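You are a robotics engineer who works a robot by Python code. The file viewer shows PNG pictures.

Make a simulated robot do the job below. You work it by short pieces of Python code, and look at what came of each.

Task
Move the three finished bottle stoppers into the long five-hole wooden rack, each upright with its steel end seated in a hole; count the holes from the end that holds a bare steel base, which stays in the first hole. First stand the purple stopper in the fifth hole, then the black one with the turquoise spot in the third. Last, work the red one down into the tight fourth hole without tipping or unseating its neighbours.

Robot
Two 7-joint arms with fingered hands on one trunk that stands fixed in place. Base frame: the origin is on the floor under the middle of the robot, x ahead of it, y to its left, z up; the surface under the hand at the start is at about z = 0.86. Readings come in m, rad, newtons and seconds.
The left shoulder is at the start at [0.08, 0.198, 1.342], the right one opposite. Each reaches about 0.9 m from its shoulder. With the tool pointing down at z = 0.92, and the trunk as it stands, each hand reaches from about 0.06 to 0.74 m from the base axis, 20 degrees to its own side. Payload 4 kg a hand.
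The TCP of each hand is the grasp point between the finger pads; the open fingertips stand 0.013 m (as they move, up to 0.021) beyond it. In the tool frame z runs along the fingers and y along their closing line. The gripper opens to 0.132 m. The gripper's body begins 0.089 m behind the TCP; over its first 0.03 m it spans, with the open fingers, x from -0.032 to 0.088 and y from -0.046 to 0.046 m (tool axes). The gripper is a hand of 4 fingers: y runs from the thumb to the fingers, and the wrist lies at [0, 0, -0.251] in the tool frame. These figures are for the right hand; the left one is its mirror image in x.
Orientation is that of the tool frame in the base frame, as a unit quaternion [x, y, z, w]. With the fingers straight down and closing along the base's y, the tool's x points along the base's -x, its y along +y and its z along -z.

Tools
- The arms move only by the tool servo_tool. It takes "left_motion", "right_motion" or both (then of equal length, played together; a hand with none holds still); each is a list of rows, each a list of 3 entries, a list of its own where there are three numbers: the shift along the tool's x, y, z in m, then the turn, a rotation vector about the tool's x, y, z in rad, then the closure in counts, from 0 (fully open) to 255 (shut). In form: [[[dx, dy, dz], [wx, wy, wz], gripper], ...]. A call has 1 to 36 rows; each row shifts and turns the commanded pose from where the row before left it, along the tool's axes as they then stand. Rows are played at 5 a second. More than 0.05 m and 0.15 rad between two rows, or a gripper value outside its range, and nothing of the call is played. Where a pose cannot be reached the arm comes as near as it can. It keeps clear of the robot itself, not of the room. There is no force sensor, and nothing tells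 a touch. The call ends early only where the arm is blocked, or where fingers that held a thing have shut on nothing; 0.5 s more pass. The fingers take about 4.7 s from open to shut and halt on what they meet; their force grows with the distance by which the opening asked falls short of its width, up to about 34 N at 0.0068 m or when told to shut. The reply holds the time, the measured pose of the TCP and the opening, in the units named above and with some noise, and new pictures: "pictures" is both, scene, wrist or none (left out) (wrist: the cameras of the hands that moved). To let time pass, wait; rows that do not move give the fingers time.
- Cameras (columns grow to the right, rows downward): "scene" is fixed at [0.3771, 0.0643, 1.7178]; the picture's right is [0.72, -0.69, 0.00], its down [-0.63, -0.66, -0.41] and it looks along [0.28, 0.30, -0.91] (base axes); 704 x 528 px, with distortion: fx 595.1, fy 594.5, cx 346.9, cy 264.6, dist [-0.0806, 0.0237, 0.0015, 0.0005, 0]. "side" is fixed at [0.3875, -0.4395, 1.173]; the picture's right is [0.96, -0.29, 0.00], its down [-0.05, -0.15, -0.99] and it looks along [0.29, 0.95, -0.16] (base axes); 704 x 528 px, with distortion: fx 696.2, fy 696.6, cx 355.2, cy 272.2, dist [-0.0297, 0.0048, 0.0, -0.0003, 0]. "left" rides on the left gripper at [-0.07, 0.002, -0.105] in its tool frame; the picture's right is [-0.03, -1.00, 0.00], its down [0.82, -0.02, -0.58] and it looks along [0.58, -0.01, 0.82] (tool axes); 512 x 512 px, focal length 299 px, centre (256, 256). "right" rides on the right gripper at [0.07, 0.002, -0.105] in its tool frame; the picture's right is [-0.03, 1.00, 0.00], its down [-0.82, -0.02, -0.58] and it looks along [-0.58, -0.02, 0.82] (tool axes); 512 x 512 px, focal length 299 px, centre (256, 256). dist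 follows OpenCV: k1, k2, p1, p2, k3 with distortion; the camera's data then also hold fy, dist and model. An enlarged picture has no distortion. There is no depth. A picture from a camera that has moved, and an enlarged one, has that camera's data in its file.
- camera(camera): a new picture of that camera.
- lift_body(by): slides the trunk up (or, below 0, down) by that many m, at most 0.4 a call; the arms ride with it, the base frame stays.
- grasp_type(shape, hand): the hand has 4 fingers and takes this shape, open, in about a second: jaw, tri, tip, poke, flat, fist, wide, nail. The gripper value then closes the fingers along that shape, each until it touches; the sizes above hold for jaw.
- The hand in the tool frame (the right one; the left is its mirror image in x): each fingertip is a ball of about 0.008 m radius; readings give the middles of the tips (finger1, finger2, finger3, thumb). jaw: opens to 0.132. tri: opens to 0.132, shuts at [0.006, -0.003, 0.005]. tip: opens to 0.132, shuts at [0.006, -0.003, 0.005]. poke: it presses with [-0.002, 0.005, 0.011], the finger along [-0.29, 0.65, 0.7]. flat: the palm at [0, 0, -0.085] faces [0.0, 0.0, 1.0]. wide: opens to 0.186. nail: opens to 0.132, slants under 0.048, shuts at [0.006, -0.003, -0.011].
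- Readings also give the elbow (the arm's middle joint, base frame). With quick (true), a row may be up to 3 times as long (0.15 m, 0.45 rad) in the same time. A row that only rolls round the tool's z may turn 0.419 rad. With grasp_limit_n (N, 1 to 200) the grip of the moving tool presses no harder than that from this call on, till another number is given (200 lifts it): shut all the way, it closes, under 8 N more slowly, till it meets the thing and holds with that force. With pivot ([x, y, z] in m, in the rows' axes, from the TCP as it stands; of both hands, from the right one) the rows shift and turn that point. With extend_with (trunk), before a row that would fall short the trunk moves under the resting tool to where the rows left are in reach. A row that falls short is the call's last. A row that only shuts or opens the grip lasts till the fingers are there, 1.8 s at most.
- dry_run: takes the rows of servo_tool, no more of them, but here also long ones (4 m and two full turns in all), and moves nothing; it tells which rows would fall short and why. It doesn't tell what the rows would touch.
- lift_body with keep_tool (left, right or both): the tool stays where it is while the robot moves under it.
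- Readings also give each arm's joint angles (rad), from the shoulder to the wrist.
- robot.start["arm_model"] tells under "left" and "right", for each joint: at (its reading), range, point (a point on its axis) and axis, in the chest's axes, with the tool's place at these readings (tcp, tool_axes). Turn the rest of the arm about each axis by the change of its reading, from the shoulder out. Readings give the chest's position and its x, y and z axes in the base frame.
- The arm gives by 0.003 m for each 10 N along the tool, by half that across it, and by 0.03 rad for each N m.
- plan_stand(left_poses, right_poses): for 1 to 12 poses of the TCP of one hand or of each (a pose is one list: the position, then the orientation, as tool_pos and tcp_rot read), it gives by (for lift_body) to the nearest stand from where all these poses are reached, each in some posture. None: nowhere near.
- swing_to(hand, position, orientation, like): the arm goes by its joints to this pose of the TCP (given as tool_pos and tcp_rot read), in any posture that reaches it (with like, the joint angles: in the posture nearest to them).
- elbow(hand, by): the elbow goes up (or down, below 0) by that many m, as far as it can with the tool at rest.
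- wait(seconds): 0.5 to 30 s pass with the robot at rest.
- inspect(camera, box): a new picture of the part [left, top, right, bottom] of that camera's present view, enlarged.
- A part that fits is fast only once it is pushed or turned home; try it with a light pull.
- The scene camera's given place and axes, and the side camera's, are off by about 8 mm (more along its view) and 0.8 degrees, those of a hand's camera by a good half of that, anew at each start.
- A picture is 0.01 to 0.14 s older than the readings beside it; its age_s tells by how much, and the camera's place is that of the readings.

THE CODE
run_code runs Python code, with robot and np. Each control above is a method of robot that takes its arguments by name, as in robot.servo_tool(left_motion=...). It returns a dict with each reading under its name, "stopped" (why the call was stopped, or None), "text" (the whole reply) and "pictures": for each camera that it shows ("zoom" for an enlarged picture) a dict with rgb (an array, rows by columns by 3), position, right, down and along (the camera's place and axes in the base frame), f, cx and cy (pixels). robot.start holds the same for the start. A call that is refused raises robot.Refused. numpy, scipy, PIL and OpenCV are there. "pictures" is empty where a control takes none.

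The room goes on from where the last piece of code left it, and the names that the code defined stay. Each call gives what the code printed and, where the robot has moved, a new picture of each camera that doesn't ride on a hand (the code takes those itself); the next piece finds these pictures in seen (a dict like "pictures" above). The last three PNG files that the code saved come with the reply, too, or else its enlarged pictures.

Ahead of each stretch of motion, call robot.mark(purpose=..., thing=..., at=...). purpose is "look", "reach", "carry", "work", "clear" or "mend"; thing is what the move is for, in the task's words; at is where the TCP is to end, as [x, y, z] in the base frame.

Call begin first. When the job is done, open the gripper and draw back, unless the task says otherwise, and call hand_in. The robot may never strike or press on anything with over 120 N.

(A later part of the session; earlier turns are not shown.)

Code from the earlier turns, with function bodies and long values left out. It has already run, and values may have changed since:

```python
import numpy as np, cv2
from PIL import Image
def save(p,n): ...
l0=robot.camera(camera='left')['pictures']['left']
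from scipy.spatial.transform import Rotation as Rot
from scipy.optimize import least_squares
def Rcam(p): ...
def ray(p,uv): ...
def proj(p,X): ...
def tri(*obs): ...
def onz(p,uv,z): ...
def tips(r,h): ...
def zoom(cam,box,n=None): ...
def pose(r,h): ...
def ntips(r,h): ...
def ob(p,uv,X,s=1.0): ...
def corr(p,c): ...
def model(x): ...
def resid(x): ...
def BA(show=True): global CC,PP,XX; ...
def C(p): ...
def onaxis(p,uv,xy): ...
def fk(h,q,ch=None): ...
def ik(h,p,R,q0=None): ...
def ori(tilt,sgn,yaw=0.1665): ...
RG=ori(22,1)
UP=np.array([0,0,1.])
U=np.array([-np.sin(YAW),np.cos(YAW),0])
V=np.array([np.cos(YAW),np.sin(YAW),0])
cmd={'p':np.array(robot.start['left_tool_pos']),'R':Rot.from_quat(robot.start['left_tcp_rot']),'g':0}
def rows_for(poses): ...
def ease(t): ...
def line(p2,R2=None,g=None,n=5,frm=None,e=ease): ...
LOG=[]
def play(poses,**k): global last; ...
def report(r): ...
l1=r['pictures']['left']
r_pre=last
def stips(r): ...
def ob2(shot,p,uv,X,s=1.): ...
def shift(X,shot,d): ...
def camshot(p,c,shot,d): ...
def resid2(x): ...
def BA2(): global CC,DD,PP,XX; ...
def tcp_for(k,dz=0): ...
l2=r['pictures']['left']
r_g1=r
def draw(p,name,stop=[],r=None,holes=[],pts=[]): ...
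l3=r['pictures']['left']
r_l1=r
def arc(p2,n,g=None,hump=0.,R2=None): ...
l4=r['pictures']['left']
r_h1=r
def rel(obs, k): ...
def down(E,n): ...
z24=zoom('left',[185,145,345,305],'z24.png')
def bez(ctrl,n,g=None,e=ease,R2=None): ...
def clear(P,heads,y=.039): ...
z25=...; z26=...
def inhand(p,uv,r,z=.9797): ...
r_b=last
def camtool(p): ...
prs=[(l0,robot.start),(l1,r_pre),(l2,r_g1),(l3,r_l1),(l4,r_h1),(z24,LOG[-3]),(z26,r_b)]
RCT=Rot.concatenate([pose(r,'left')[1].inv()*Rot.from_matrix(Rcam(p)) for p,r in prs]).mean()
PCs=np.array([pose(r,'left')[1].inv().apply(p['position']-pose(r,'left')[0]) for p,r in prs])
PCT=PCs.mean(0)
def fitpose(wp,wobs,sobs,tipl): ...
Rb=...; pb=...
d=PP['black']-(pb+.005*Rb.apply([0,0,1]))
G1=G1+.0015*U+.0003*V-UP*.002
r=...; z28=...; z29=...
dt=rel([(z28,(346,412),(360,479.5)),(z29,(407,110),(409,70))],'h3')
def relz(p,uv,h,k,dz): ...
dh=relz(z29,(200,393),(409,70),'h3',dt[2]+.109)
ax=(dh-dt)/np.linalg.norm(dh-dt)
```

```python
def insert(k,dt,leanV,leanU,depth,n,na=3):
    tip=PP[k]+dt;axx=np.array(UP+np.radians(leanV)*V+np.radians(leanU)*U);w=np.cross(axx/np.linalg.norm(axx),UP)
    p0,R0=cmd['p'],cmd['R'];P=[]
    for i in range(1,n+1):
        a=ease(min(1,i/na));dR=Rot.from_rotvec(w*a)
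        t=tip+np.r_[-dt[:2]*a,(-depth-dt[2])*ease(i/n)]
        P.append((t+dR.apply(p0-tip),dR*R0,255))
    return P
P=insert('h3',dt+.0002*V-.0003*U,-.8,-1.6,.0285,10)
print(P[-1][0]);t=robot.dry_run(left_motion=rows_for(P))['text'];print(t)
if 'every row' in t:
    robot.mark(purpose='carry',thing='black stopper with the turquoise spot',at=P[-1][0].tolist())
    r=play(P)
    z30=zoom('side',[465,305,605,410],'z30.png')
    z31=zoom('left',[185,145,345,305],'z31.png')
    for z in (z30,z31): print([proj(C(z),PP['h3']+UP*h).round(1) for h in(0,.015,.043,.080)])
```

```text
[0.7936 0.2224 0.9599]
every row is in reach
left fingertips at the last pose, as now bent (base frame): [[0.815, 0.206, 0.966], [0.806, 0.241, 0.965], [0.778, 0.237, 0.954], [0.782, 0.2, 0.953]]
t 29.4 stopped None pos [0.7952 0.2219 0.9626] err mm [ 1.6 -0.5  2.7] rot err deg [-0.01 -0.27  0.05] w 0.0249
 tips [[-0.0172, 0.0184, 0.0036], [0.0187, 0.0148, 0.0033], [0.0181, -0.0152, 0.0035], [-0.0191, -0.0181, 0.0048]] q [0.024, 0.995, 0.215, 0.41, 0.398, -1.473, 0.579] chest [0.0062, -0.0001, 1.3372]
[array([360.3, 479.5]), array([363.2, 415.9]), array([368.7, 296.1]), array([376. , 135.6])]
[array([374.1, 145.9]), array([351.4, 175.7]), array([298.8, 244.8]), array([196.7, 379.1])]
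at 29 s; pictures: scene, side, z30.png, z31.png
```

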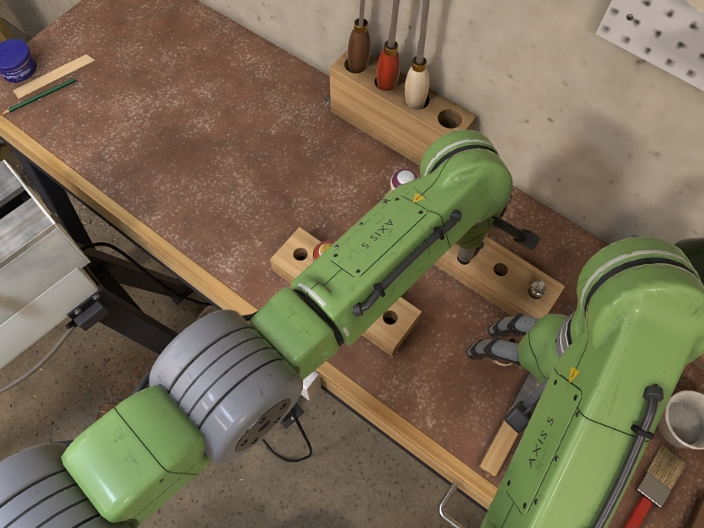

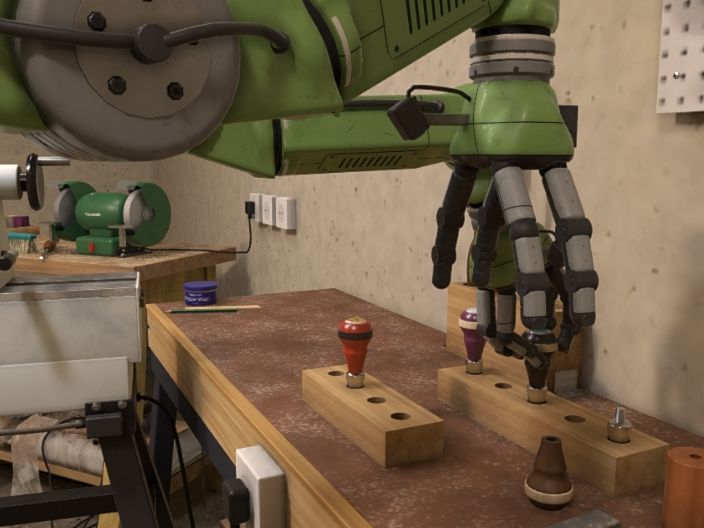

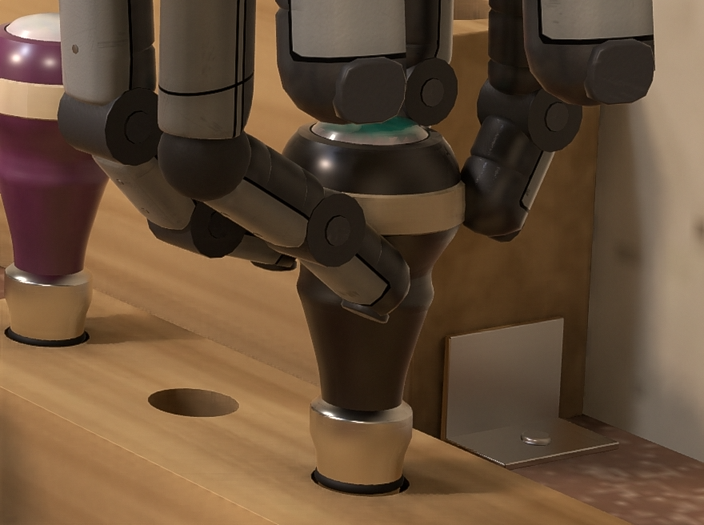

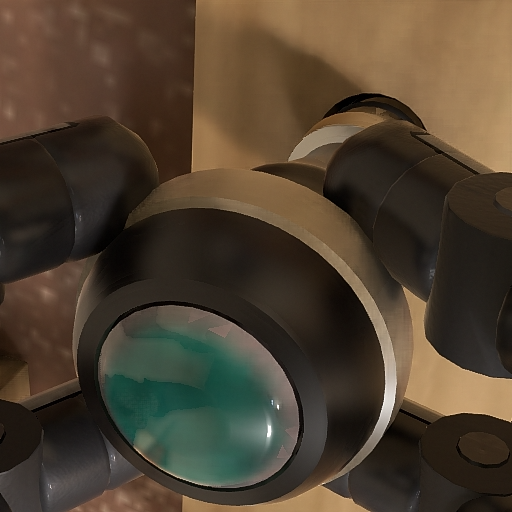

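```python
E3=cmd['p']-UP*.001;R3=cmd['R']
up3=E3+UP*.056-.010*V
robot.mark(purpose='clear',thing='black stopper with the turquoise spot',at=up3.tolist())
r=play([(E3,R3,255),(E3,R3,135)]+line(up3,RG,135,n=5,frm=(E3,R3,135)))
G3=tcp_for('s3')-np.array([.0006,-.0008,.0006])
heads={k:np.r_[PP[k][:2],.964] for k in('h5','s3','h3')}
Pb=bez([G3+UP*.085+.03*V,G3+UP*.09-.004*V,G3],15,g=135)
Pb=[(p,R,135 if i<12 else 135+5*(i-11)) for i,(p,R,g) in enumerate(Pb)]
mn=min(float(np.linalg.norm(p+R.apply([[sx*.018,sy*.039,.005] for sx in(1,-1) for sy in(1,-1)])-h,axis=1).min()-.0305) for p,R,g in Pb for h in heads.values())
print(mn)
if mn>.008 and not r['stopped']:
    robot.mark(purpose='reach',thing='red stopper',at=G3.tolist())
    r=play(Pb);r_r=r
    z32=zoom('side',[445,300,585,410],'z32.png')
    z33=zoom('side',[290,295,420,395],'z33.png')
    z34=zoom('left',[150,120,370,340],'z34.png')
```

```text
t 32.3 stopped None pos [0.7832 0.2201 1.0182] err mm [-0.6 -0.6  3.3] rot err deg [-0.2  -0.09  0.  ] w 0.0622
 tips [[-0.0181, 0.0396, 0.0062], [0.0176, 0.0388, 0.004], [0.018, -0.0394, 0.0049], [-0.0189, -0.0387, 0.0053]] q [0.01, 0.874, 0.44, 0.478, 0.456, -1.688, 0.667] chest [0.0061, -0.0003, 1.3372]
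0.010207446786149217
t 35.8 stopped None pos [0.6087 0.3281 0.972 ] err mm [-0.8 -1.4  1.8] rot err deg [ 0.14 -0.26  0.07] w 0.0544
 tips [[-0.0182, 0.0345, 0.0055], [0.0184, 0.0358, 0.0051], [0.0186, -0.0349, 0.0047], [-0.0194, -0.0351, 0.0048]] q [0.258, -0.031, 1.023, 1.025, 0.688, -1.988, 0.572] chest [0.0038, 0.0015, 1.3374]
at 36 s; pictures: scene, side, z32.png, z33.png, z34.png
```

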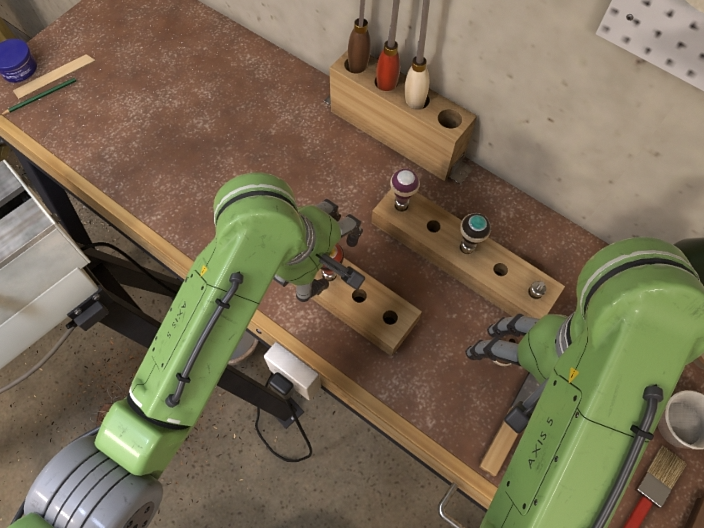

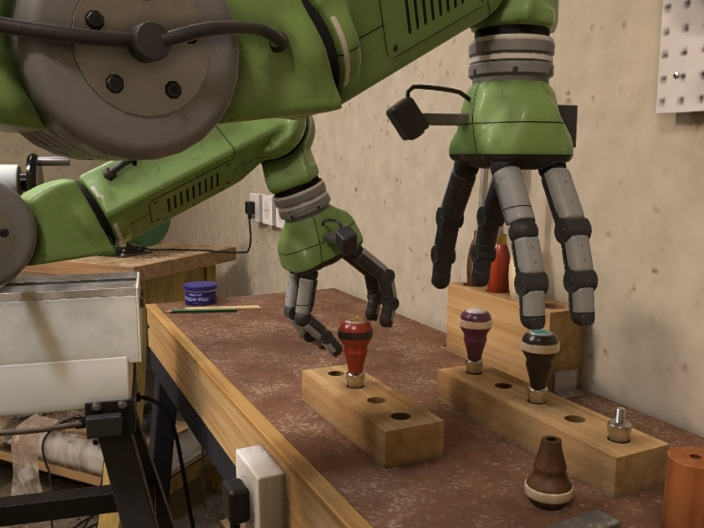

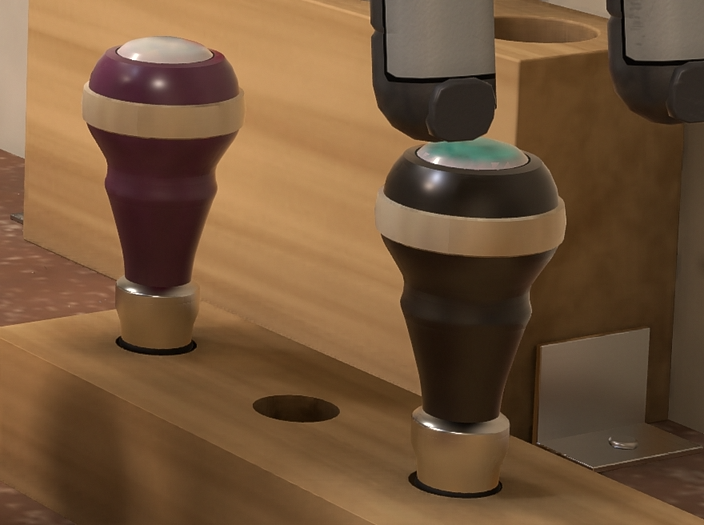

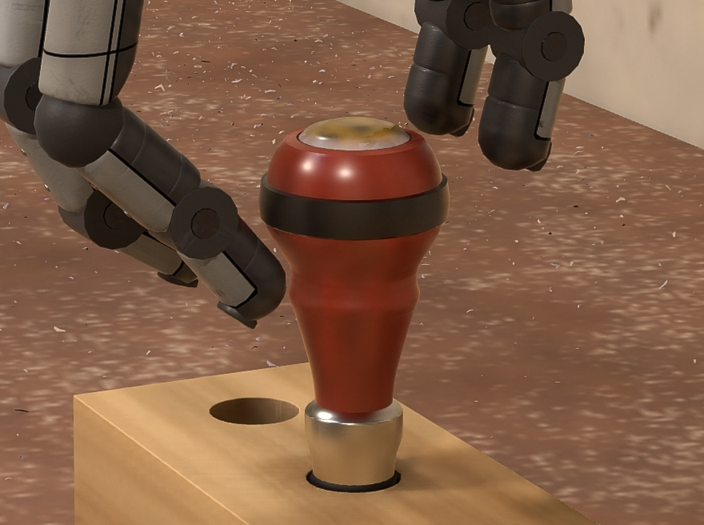

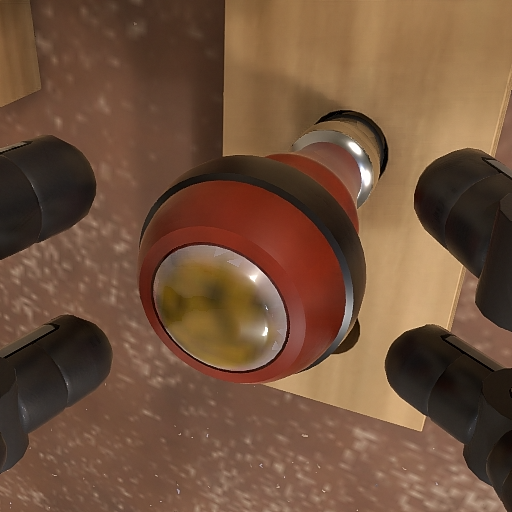

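```python
pb,Rb=fitpose(z34,[(PP['red']-UP*.0007,(220,307)),(PP['Sc1'],(422,431)),(PP['s3'],(348,151)),(PP['Lc1b'],(40,91))],[(z33,0,(516,133)),(z33,1,(439.5,99.5)),(z33,3,(248,284))],np.array(r_r['left_fingertips']))
d=PP['red']-(pb+.005*Rb.apply([0,0,1]));print(pb,pb-cmd['p'],d@V,d@U,d[2])
for n,uv in dict(inlayL=(297,139),inlayR=(411,137),topL=(283,141),topR=(425,139),bandtopL=(262,180),bandtopR=(447,180),bandmidL=(260,201),bandmidR=(450,200),bandbotL=(262,219),bandbotR=(447,218),steelL=(304,413),steelR=(402,412)).items():
    print(n,onaxis(z33,uv,PP['s3']))
z35=zoom('scene',[375,160,505,260],'z35.png')
for k in('h5','h4','h3'): print([proj(C(z35),PP[k]+UP*h).round(1) for h in(0,.0797)],[proj(C(z32),PP[k]+UP*h).round(1) for h in(0,.0797)])
```

```text
fit [0.6091 0.3284 0.9724] [-0.0005  0.0007 -0.0002 -0.0023  0.0007 -0.0001] [-0.8  0.6  0.8  0.  -1.  -0.4  0.6 -0.8 -1.5  0.9  1.  -0.5  1.8 -1.2
 -0.3  0.4 -0.1 -0.8  0.2 -0. ]
[0.6086 0.3291 0.9722] [-0.0009 -0.0004  0.002 ] 0.0014798309621741384 -0.0006577714788127806 0.011893073982027547
inlayL (0.0131, 0.9787)
inlayR (0.0126, 0.9792)
topL (0.0163, 0.9782)
topR (0.0157, 0.9787)
bandtopL (0.021, 0.9693)
bandtopR (0.0207, 0.9693)
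bandmidL (0.0215, 0.9644)
bandmidR (0.0214, 0.9647)
bandbotL (0.0211, 0.9602)
bandbotR (0.0208, 0.9605)
steelL (0.0116, 0.9145)
steelR (0.0108, 0.9148)
[array([149.2, 242.1]), array([173.1,  97.3])] [array([156.2, 342.6]), array([164.9,  53.3])]
[array([316.1, 349.3]), array([354.9, 211.1])] [array([296.2, 407.8]), array([307.7, 100.7])]
[array([488.7, 460.1]), array([543.4, 329.1])] [array([455.4, 482. ]), array([470.4, 154.8])]
at 36 s; pictures: z35.png
```

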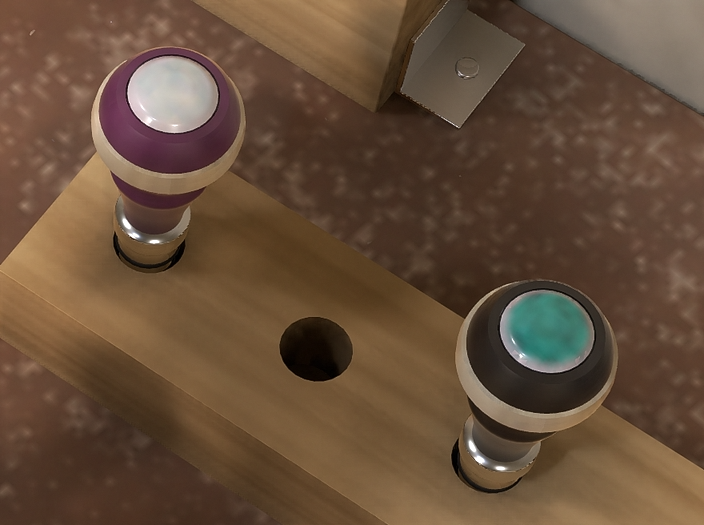

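```python
print('h4 radius',onaxis(z32,(252.5,408),PP['h4']),onaxis(z32,(340,409),PP['h4']),'h3',onaxis(z28,(311,479),PP['h3']),onaxis(z28,(409,481),PP['h3']))
G3=G3+.0008*V-.0004*U
r=play([(G3,RG,165),(G3,RG,255)],grasp_limit_n=18);r_g3=r
z36=zoom('left',[150,120,370,340],'z36.png')
if 0.02<r['left_gripper_width']<0.036:
    D4=PP['h4']-PP['s3']
    robot.mark(purpose='carry',thing='red stopper',at=(G3+D4+UP*.037).tolist())
    D=D4-.0007*V
    P=[(G3+UP*h,RG,255) for h in(.003,.010,.020,.031)]
    P+=bez([None,G3+UP*.031,G3+UP*.066,G3+UP*.058+D*.1,G3+D+UP*.064,G3+D+UP*.037],12,g=255,e=lambda t:.55*t*(1-t)**2+ease(t))
    r=play(P);r_h3=r
    z37=zoom('side',[440,295,580,405],'z37.png')
    z38=zoom('left',[185,145,345,305],'z38.png')
    for z in (z37,z38): print([proj(C(z),PP['h4']+UP*h).round(1) for h in(0,.009,.037,.052,.119)])
```

```text
h4 radius (0.0108, 0.8987) (0.0108, 0.9001) h3 (0.0108, 0.8987) (0.0106, 0.9003)
t 37.8 stopped None pos [0.6106 0.3279 0.9725] err mm [ 0.2 -1.3  2.3] rot err deg [ 0.15 -0.42  0.07] w 0.0252
 tips [[-0.0184, 0.0189, 0.004], [0.0182, 0.0169, 0.0036], [0.0176, -0.0184, 0.0033], [-0.0186, -0.0177, 0.0033]] q [0.257, -0.026, 1.019, 1.021, 0.686, -1.984, 0.572] chest [0.0033, 0.0012, 1.3374]
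t 41.7 stopped None pos [0.7801 0.278  1.0107] err mm [-0.6 -1.2  3.2] rot err deg [ 0.14 -0.26  0.07] w 0.0254
 tips [[-0.0184, 0.0189, 0.004], [0.0182, 0.0169, 0.0036], [0.0176, -0.0184, 0.0033], [-0.0186, -0.0177, 0.0033]] q [0.105, 0.853, 0.475, 0.44, 0.468, -1.646, 0.555] chest [0.004, 0.0014, 1.3377]
[array([319.9, 431.7]), array([321.2, 397.5]), array([325.2, 290.2]), array([327.4, 232.3]), array([337.3, -30.8])]
[array([412.2,  67.7]), array([402.1,  80.2]), array([365.7, 125.5]), array([342.4, 154.4]), array([183.1, 352.4])]
at 42 s; pictures: scene, side, z36.png, z37.png, z38.png
```

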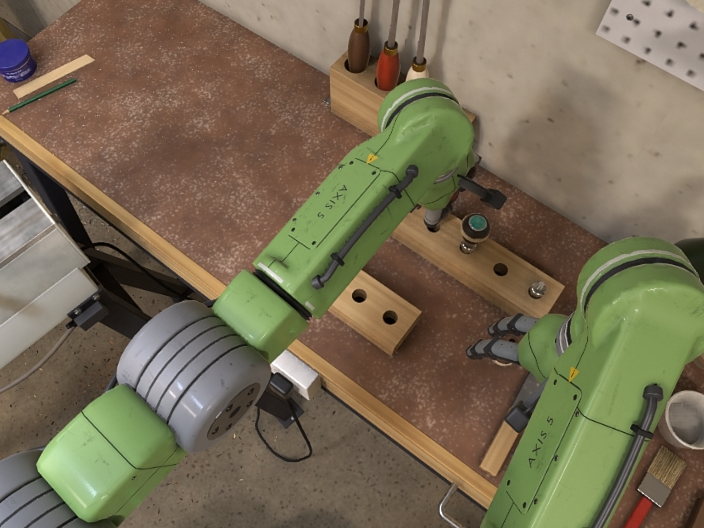

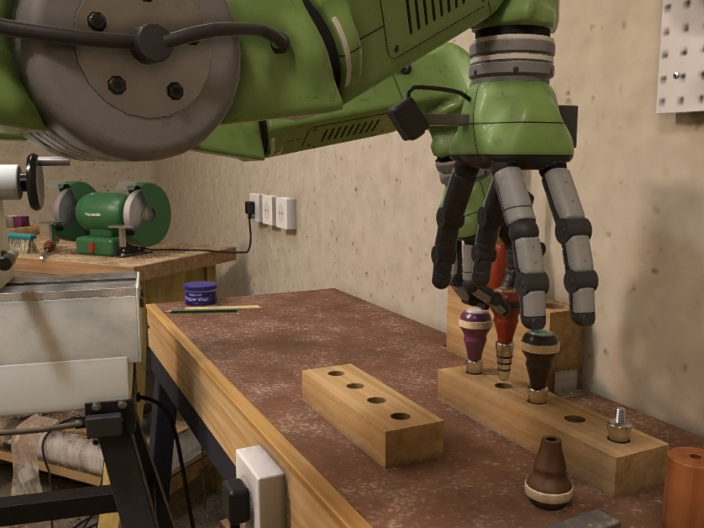

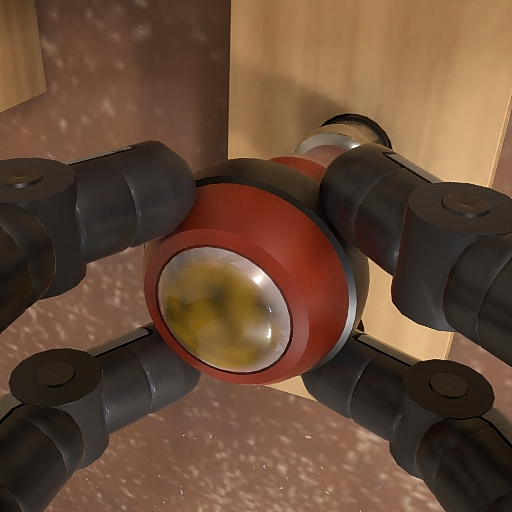

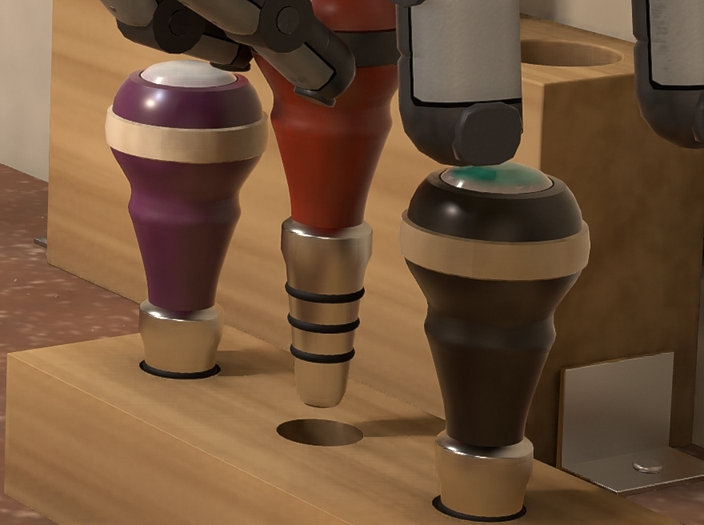

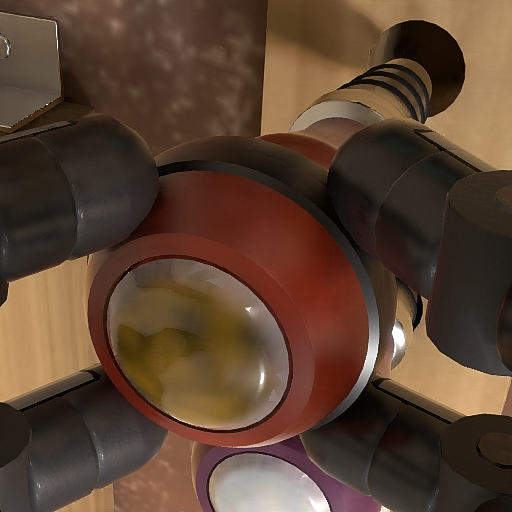

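```python
dt=rel([(z37,(321,398),(320,432)),(z38,(401,88),(417,68))],'h4')
dh=relz(z38,(200,342),(417,68),'h4',dt[2]+.1085)
ax=(dh-dt)/np.linalg.norm(dh-dt);lv,lu=np.degrees(ax@V),np.degrees(ax@U);print('lean deg',lv,lu)
for s in(.028,.043,.072):print(proj(C(z37),PP['h4']+dt+ax*s))
if np.linalg.norm(dt[:2])<.004 and max(abs(lv),abs(lu))<3:
    P=insert('h4',dt-.0002*V-.0003*U,lv*.6,lu*.7,.020,8)
    robot.mark(purpose='work',thing='red stopper',at=(P[-1][0]-UP*.009).tolist())
    r=play(P)
    z39=zoom('side',[440,295,580,405],'z39.png')
    z40=zoom('left',[185,145,345,305],'z40.png')
    for z in (z39,z40): print([proj(C(z),PP['h4']+UP*h).round(1) for h in(0,.008,.023,.088)])
```

```text
across 1.3 along 2.0 up 8.2 mm [0.0001 0.0001]
head across -0.3 along -0.3
lean deg -0.8595852157889838 -1.1860299212893428
[324.4907 291.5308]
[326.7073 234.1254]
[331.0353 122.0328]
t 43.8 stopped None pos [0.7803 0.2779 0.9801] err mm [-0.2 -1.1  0.8] rot err deg [ 0.12 -0.29 -0.01] w 0.0254
 tips [[-0.0184, 0.0189, 0.004], [0.0182, 0.0169, 0.0036], [0.0176, -0.0184, 0.0033], [-0.0186, -0.0177, 0.0033]] q [0.11, 0.867, 0.408, 0.424, 0.454, -1.567, 0.522] chest [0.0039, 0.0014, 1.3377]
[array([319.9, 431.7]), array([321.1, 401.3]), array([323.2, 344. ]), array([332.7,  91.8])]
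[array([377.1, 123.2]), array([366.4, 136.8]), array([344.3, 165. ]), array([199.2, 350.2])]
at 44 s; pictures: scene, side, z39.png, z40.png
```

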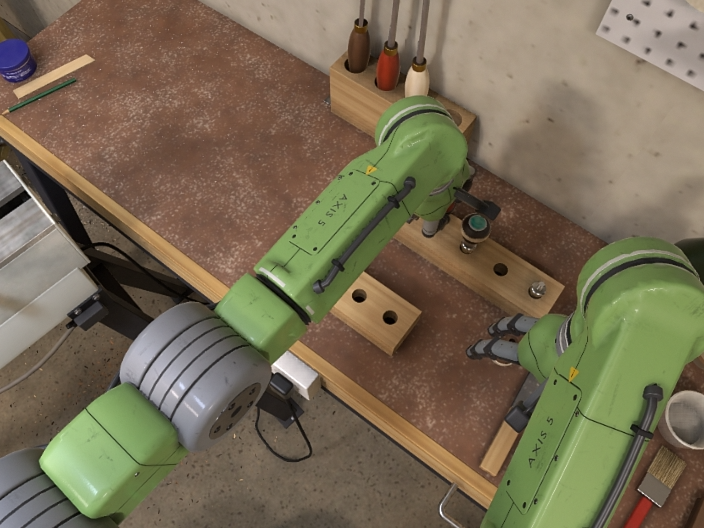

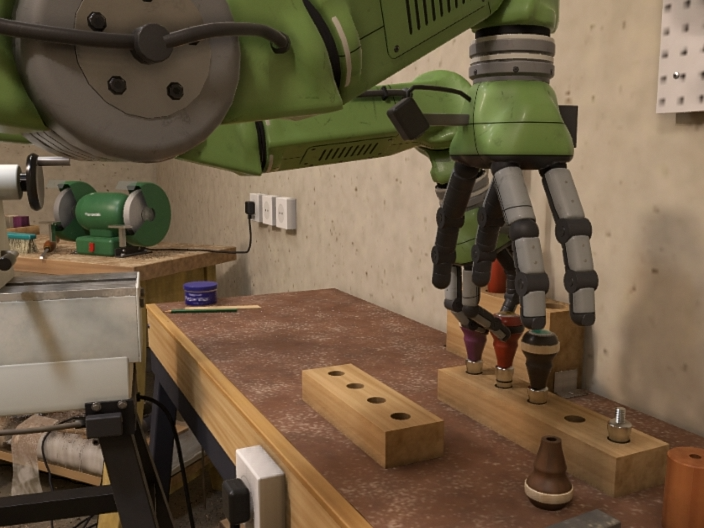

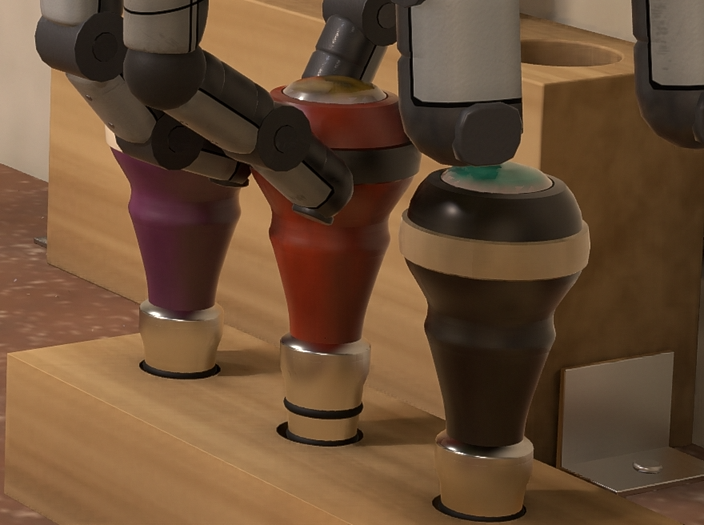

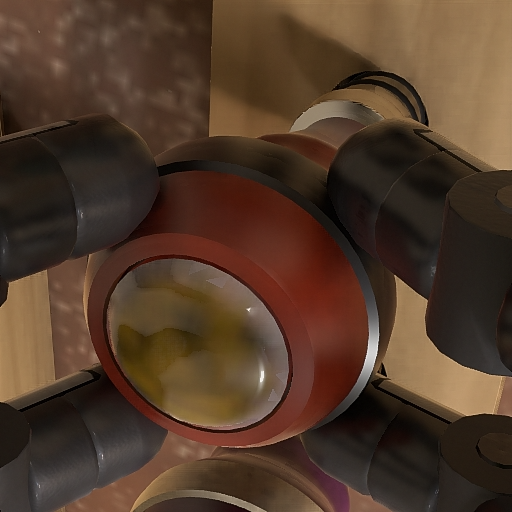

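```python
def work(dz,tw,shiftv=np.zeros(3)):
    p0,R0=cmd['p'],cmd['R'];c=np.r_[PP['h4'][:2],p0[2]]+[0,.001,0];P=[]
    for d,a in zip(dz,tw):
        dR=Rot.from_rotvec(UP*np.radians(a));P.append((c+dR.apply(p0-c)+shiftv-UP*d,dR*R0,255))
    return P
P=work([.0015,.003,.0045,.006,.0072,.0082,.009],[1,4,4,0,-4,-3,0],-.0007*V)
t=robot.dry_run(left_motion=rows_for(P))['text'];print(t)
robot.mark(purpose='work',thing='red stopper',at=P[-1][0].tolist())
r=play(P)
z41=zoom('side',[440,295,580,405],'z41.png')
z42=zoom('left',[185,145,345,305],'z42.png')
for z in (z41,z42): print([proj(C(z),PP['h4']+UP*h).round(1) for h in(0,.015,.080)])
```

```text
every row is in reach
left fingertips at the last pose, as now bent (base frame): [[0.801, 0.263, 0.976], [0.794, 0.298, 0.975], [0.762, 0.293, 0.962], [0.768, 0.256, 0.963]]
t 45.7 stopped None pos [0.7789 0.2777 0.9739] err mm [-0.9 -1.1  3.6] rot err deg [ 0.03 -0.04 -0.11] w 0.0247
 tips [[-0.0184, 0.0189, 0.004], [0.0182, 0.0169, 0.0036], [0.0176, -0.0184, 0.0033], [-0.0186, -0.0177, 0.0033]] q [0.112, 0.873, 0.391, 0.414, 0.445, -1.545, 0.511] chest [0.0037, 0.001, 1.3377]
[array([319.9, 431.7]), array([322.1, 374.6]), array([331.5, 123.2])]
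[array([358. , 132.8]), array([335.5, 160.8]), array([188.2, 344.6])]
at 46 s; pictures: scene, side, z41.png, z42.png
```

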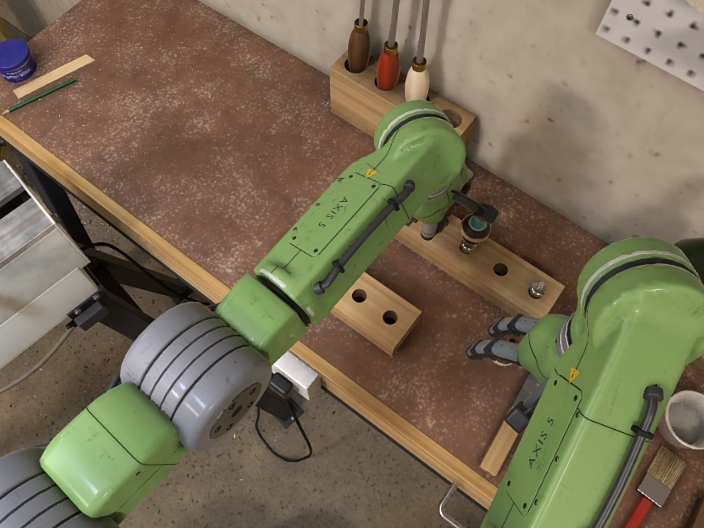

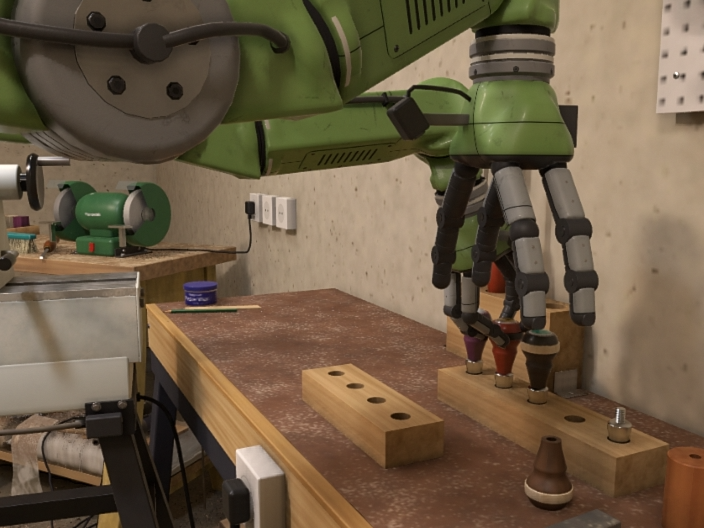

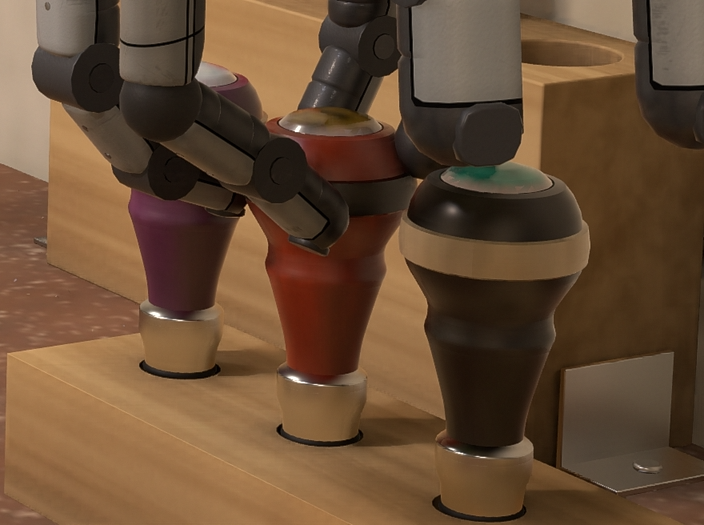

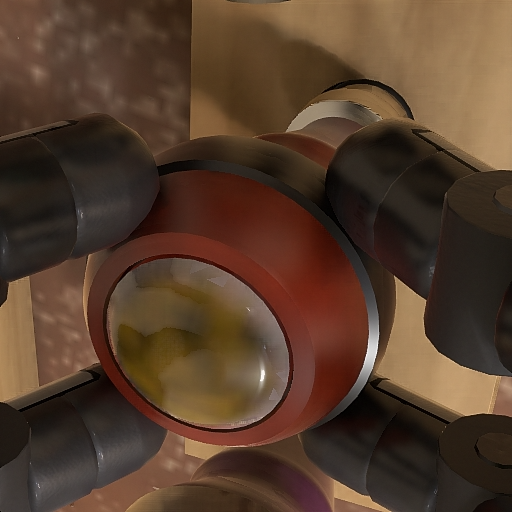

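```python
def rect(p,k,z0=.893,z1=.99,half=.026,s=.0001):
    q=C(p);d=PP[k]-q['position'];d[2]=0;d/=np.linalg.norm(d);a=np.cross(d,UP)
    xs=np.arange(-half,half,s);zs=np.arange(z1,z0,-s)
    X=np.r_[PP[k][:2],0]+xs[None,:,None]*a+zs[:,None,None]*UP
    c=(X-q['position'])@Rcam(q)
    return cv2.remap(p['rgb'],(q['f']*c[...,0]/c[...,2]+q['cx']).astype('f4'),(q['f']*c[...,1]/c[...,2]+q['cy']).astype('f4'),cv2.INTER_CUBIC)
z43=zoom('side',[448,325,565,413],'z43.png')
def cmpimg(items,name):
    im=np.ascontiguousarray(np.hstack([rect(p,k,.892,.924,.015,.0001) for p,k in items]))
    for z in(.8995,.9145): im[int(round((.924-z)/.0001)),::4]=(0,255,0)
    Image.fromarray(im).save(name)
cmpimg([(z43,'h5'),(z43,'h4'),(z43,'h3'),(z33,'s3')],'cmp.png')
```

```text
at 46 s; pictures: z43.png, cmp.png
```

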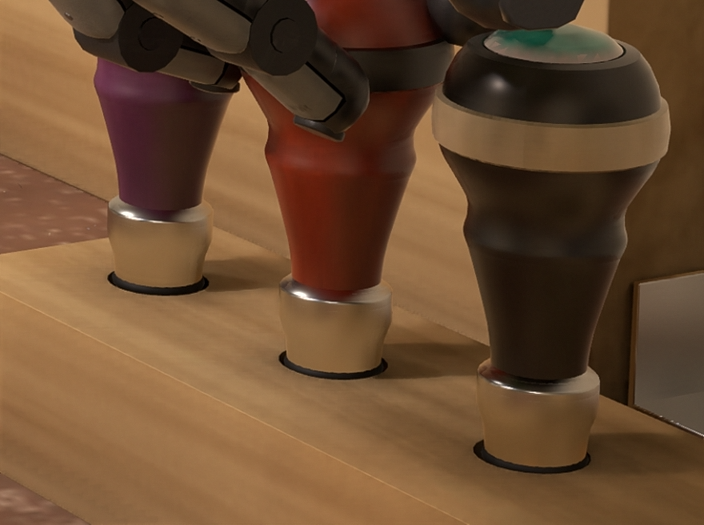

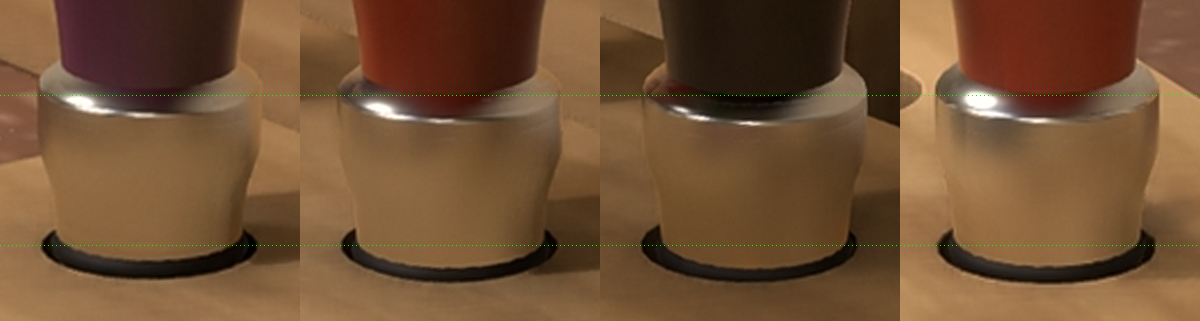

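```python
E4=cmd['p'].copy();R4=cmd['R']
robot.mark(purpose='work',thing='red stopper',at=(E4-UP*.003).tolist())
r=play([(E4-UP*.0015,R4,255),(E4-UP*.003,R4,255)])
z44=zoom('side',[448,325,565,413],'z44.png')
z45=zoom('left',[185,145,345,305],'z45.png')
cmpimg([(z44,'h5'),(z43,'h4'),(z44,'h4'),(z44,'h3')],'cmp.png')
```

```text
t 46.6 stopped None pos [0.7802 0.2784 0.9737] err mm [ 0.4 -0.4  6.4] rot err deg [ 0.05 -0.2  -0.11] w 0.0248
 tips [[-0.0184, 0.0189, 0.004], [0.0182, 0.0169, 0.0036], [0.0176, -0.0163, 0.0036], [-0.0186, -0.0177, 0.0033]] q [0.112, 0.881, 0.38, 0.41, 0.442, -1.534, 0.506] chest [0.0051, 0.0018, 1.3369]
at 47 s; pictures: scene, side, z44.png, z45.png, cmp.png
```

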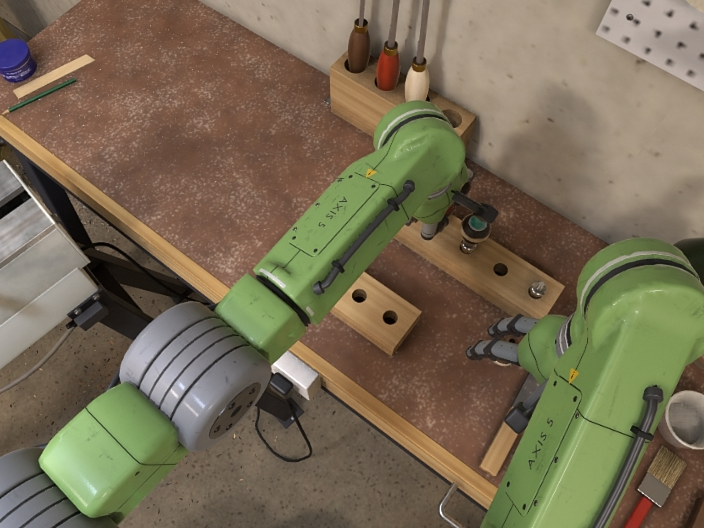

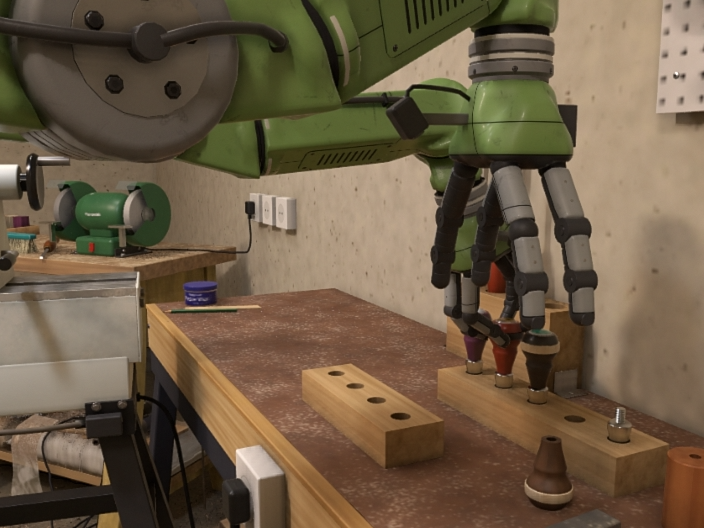

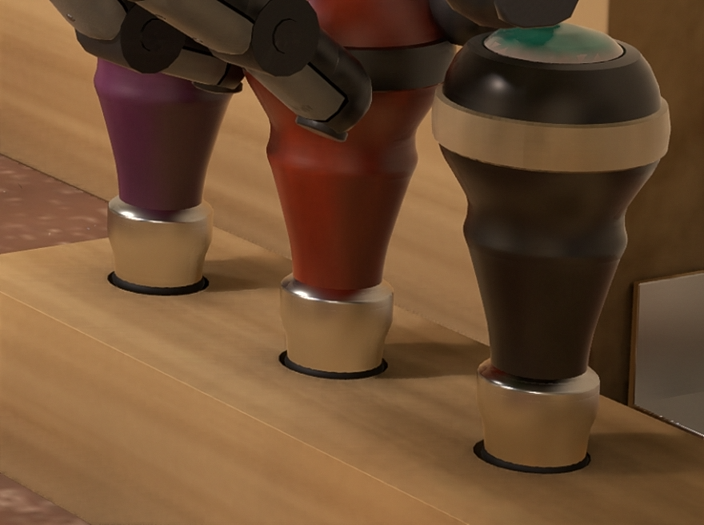

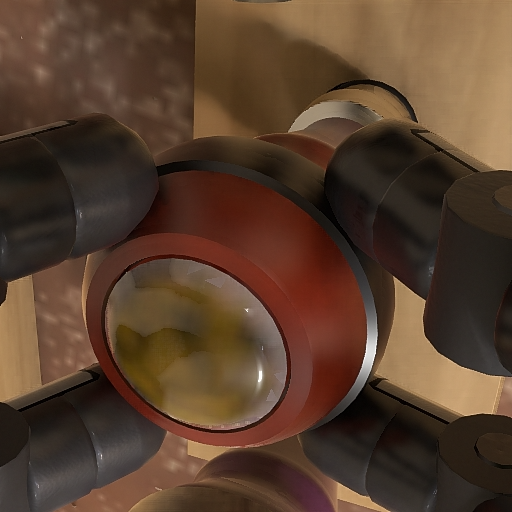

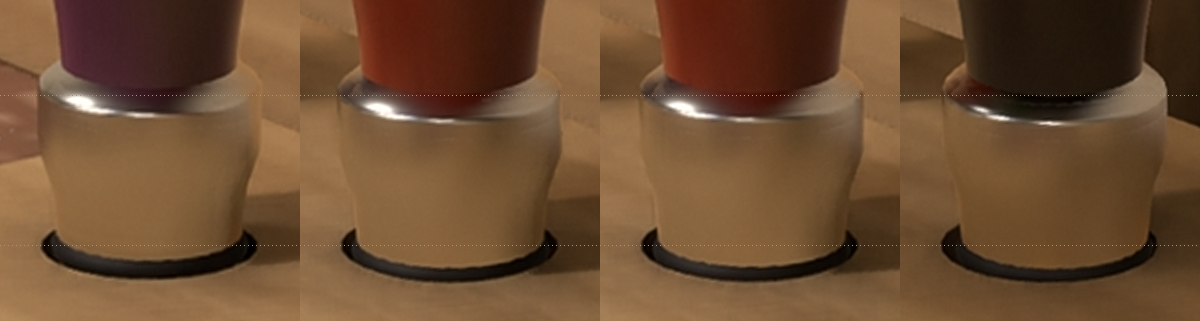

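```python
END=np.array([.64,.35,1.085])
robot.mark(purpose='clear',thing='red stopper',at=END.tolist())
A=E4+UP*.0005
P=[(A,R4,255),(A,R4,140)]+bez([None,A,A+UP*.085,A+UP*.11-.02*V,END],14,g=140)
P=[(p,R,g if i<6 else int(140-(i-5)*10)) for i,(p,R,g) in enumerate(P)]
heads={k:np.r_[PP[k][:2],.964] for k in('h5','h4','h3')}
mn=min(float(np.linalg.norm(p+R.apply([[sx*.018,sy*(.074-.066*g/255),.005] for sx in(1,-1) for sy in(1,-1)])-h,axis=1).min()-.0305) for p,R,g in P[1:] for h in heads.values());print(mn)
if mn>.008:
    r=play(P)
    z46=zoom('side',[430,295,680,480],'z46.png')
    z47=zoom('scene',[360,160,580,335],'z47.png')
    z48=zoom('side',[448,325,565,413]);z49=zoom('side',[560,380,677,468])
    cmpimg([(z48,'h5'),(z48,'h4'),(z48,'h3'),(z49,'h1')],'cmp.png')
    for k in('h5','h4','h3'): print([proj(C(z),PP[k]+UP*.0797).round(1) for z in(z46,z47)])
```

```text
0.01030768425518222
t 52.0 stopped None pos [0.6403 0.3483 1.0869] err mm [ 0.3 -1.7  1.9] rot err deg [ 0.11  0.04 -0.1 ] w 0.1101
 tips [[-0.0176, 0.0624, 0.0054], [0.018, 0.0623, 0.0067], [0.0183, -0.064, 0.0051], [-0.0176, -0.0639, 0.0042]] q [0.288, 0.236, 1.197, 0.721, 0.852, -2.227, 0.696] chest [0.0056, 0.0022, 1.3368]
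[array([128.3,  47.5]), array([158.2,  57.3])]
[array([212. ,  75.3]), array([261.7, 122.2])]
[array([307.4, 107. ]), array([369. , 189.3])]
at 52 s; pictures: scene, side, z46.png, z47.png, cmp.png
```

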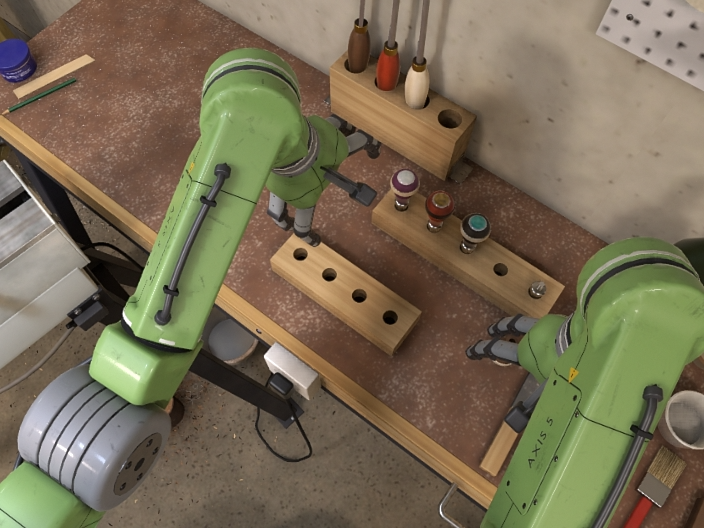

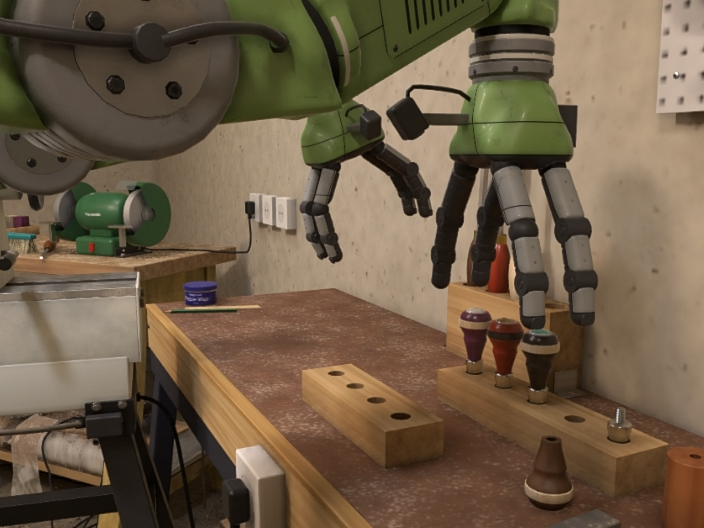

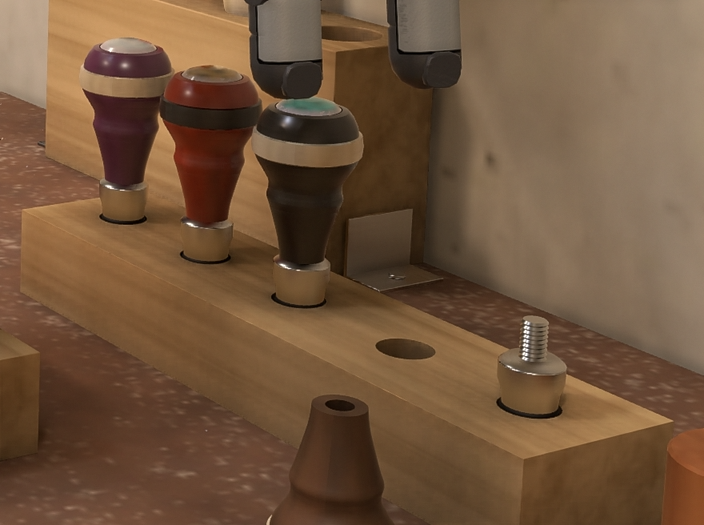

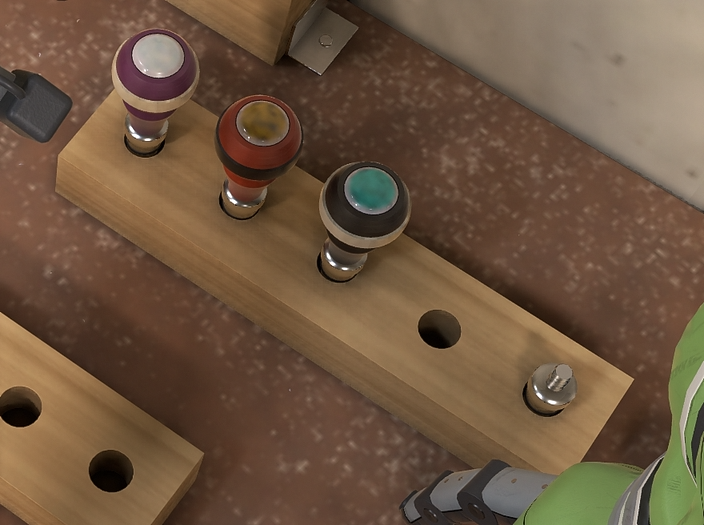

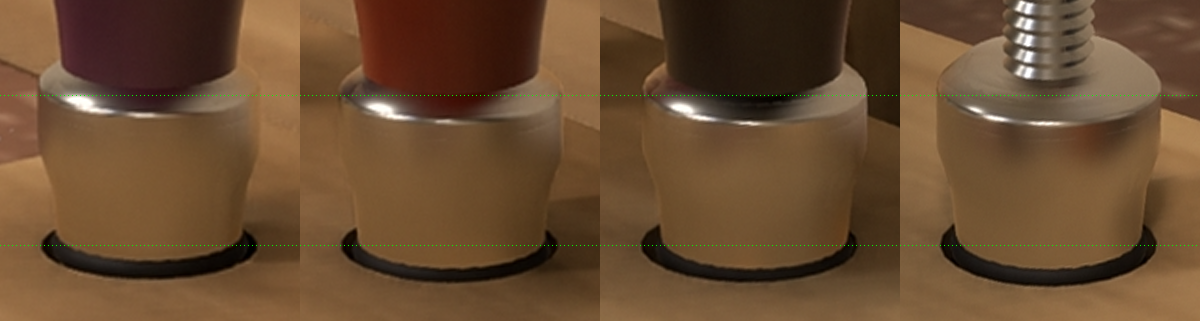

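Request:
hand_in()

```text
Handed in.
```

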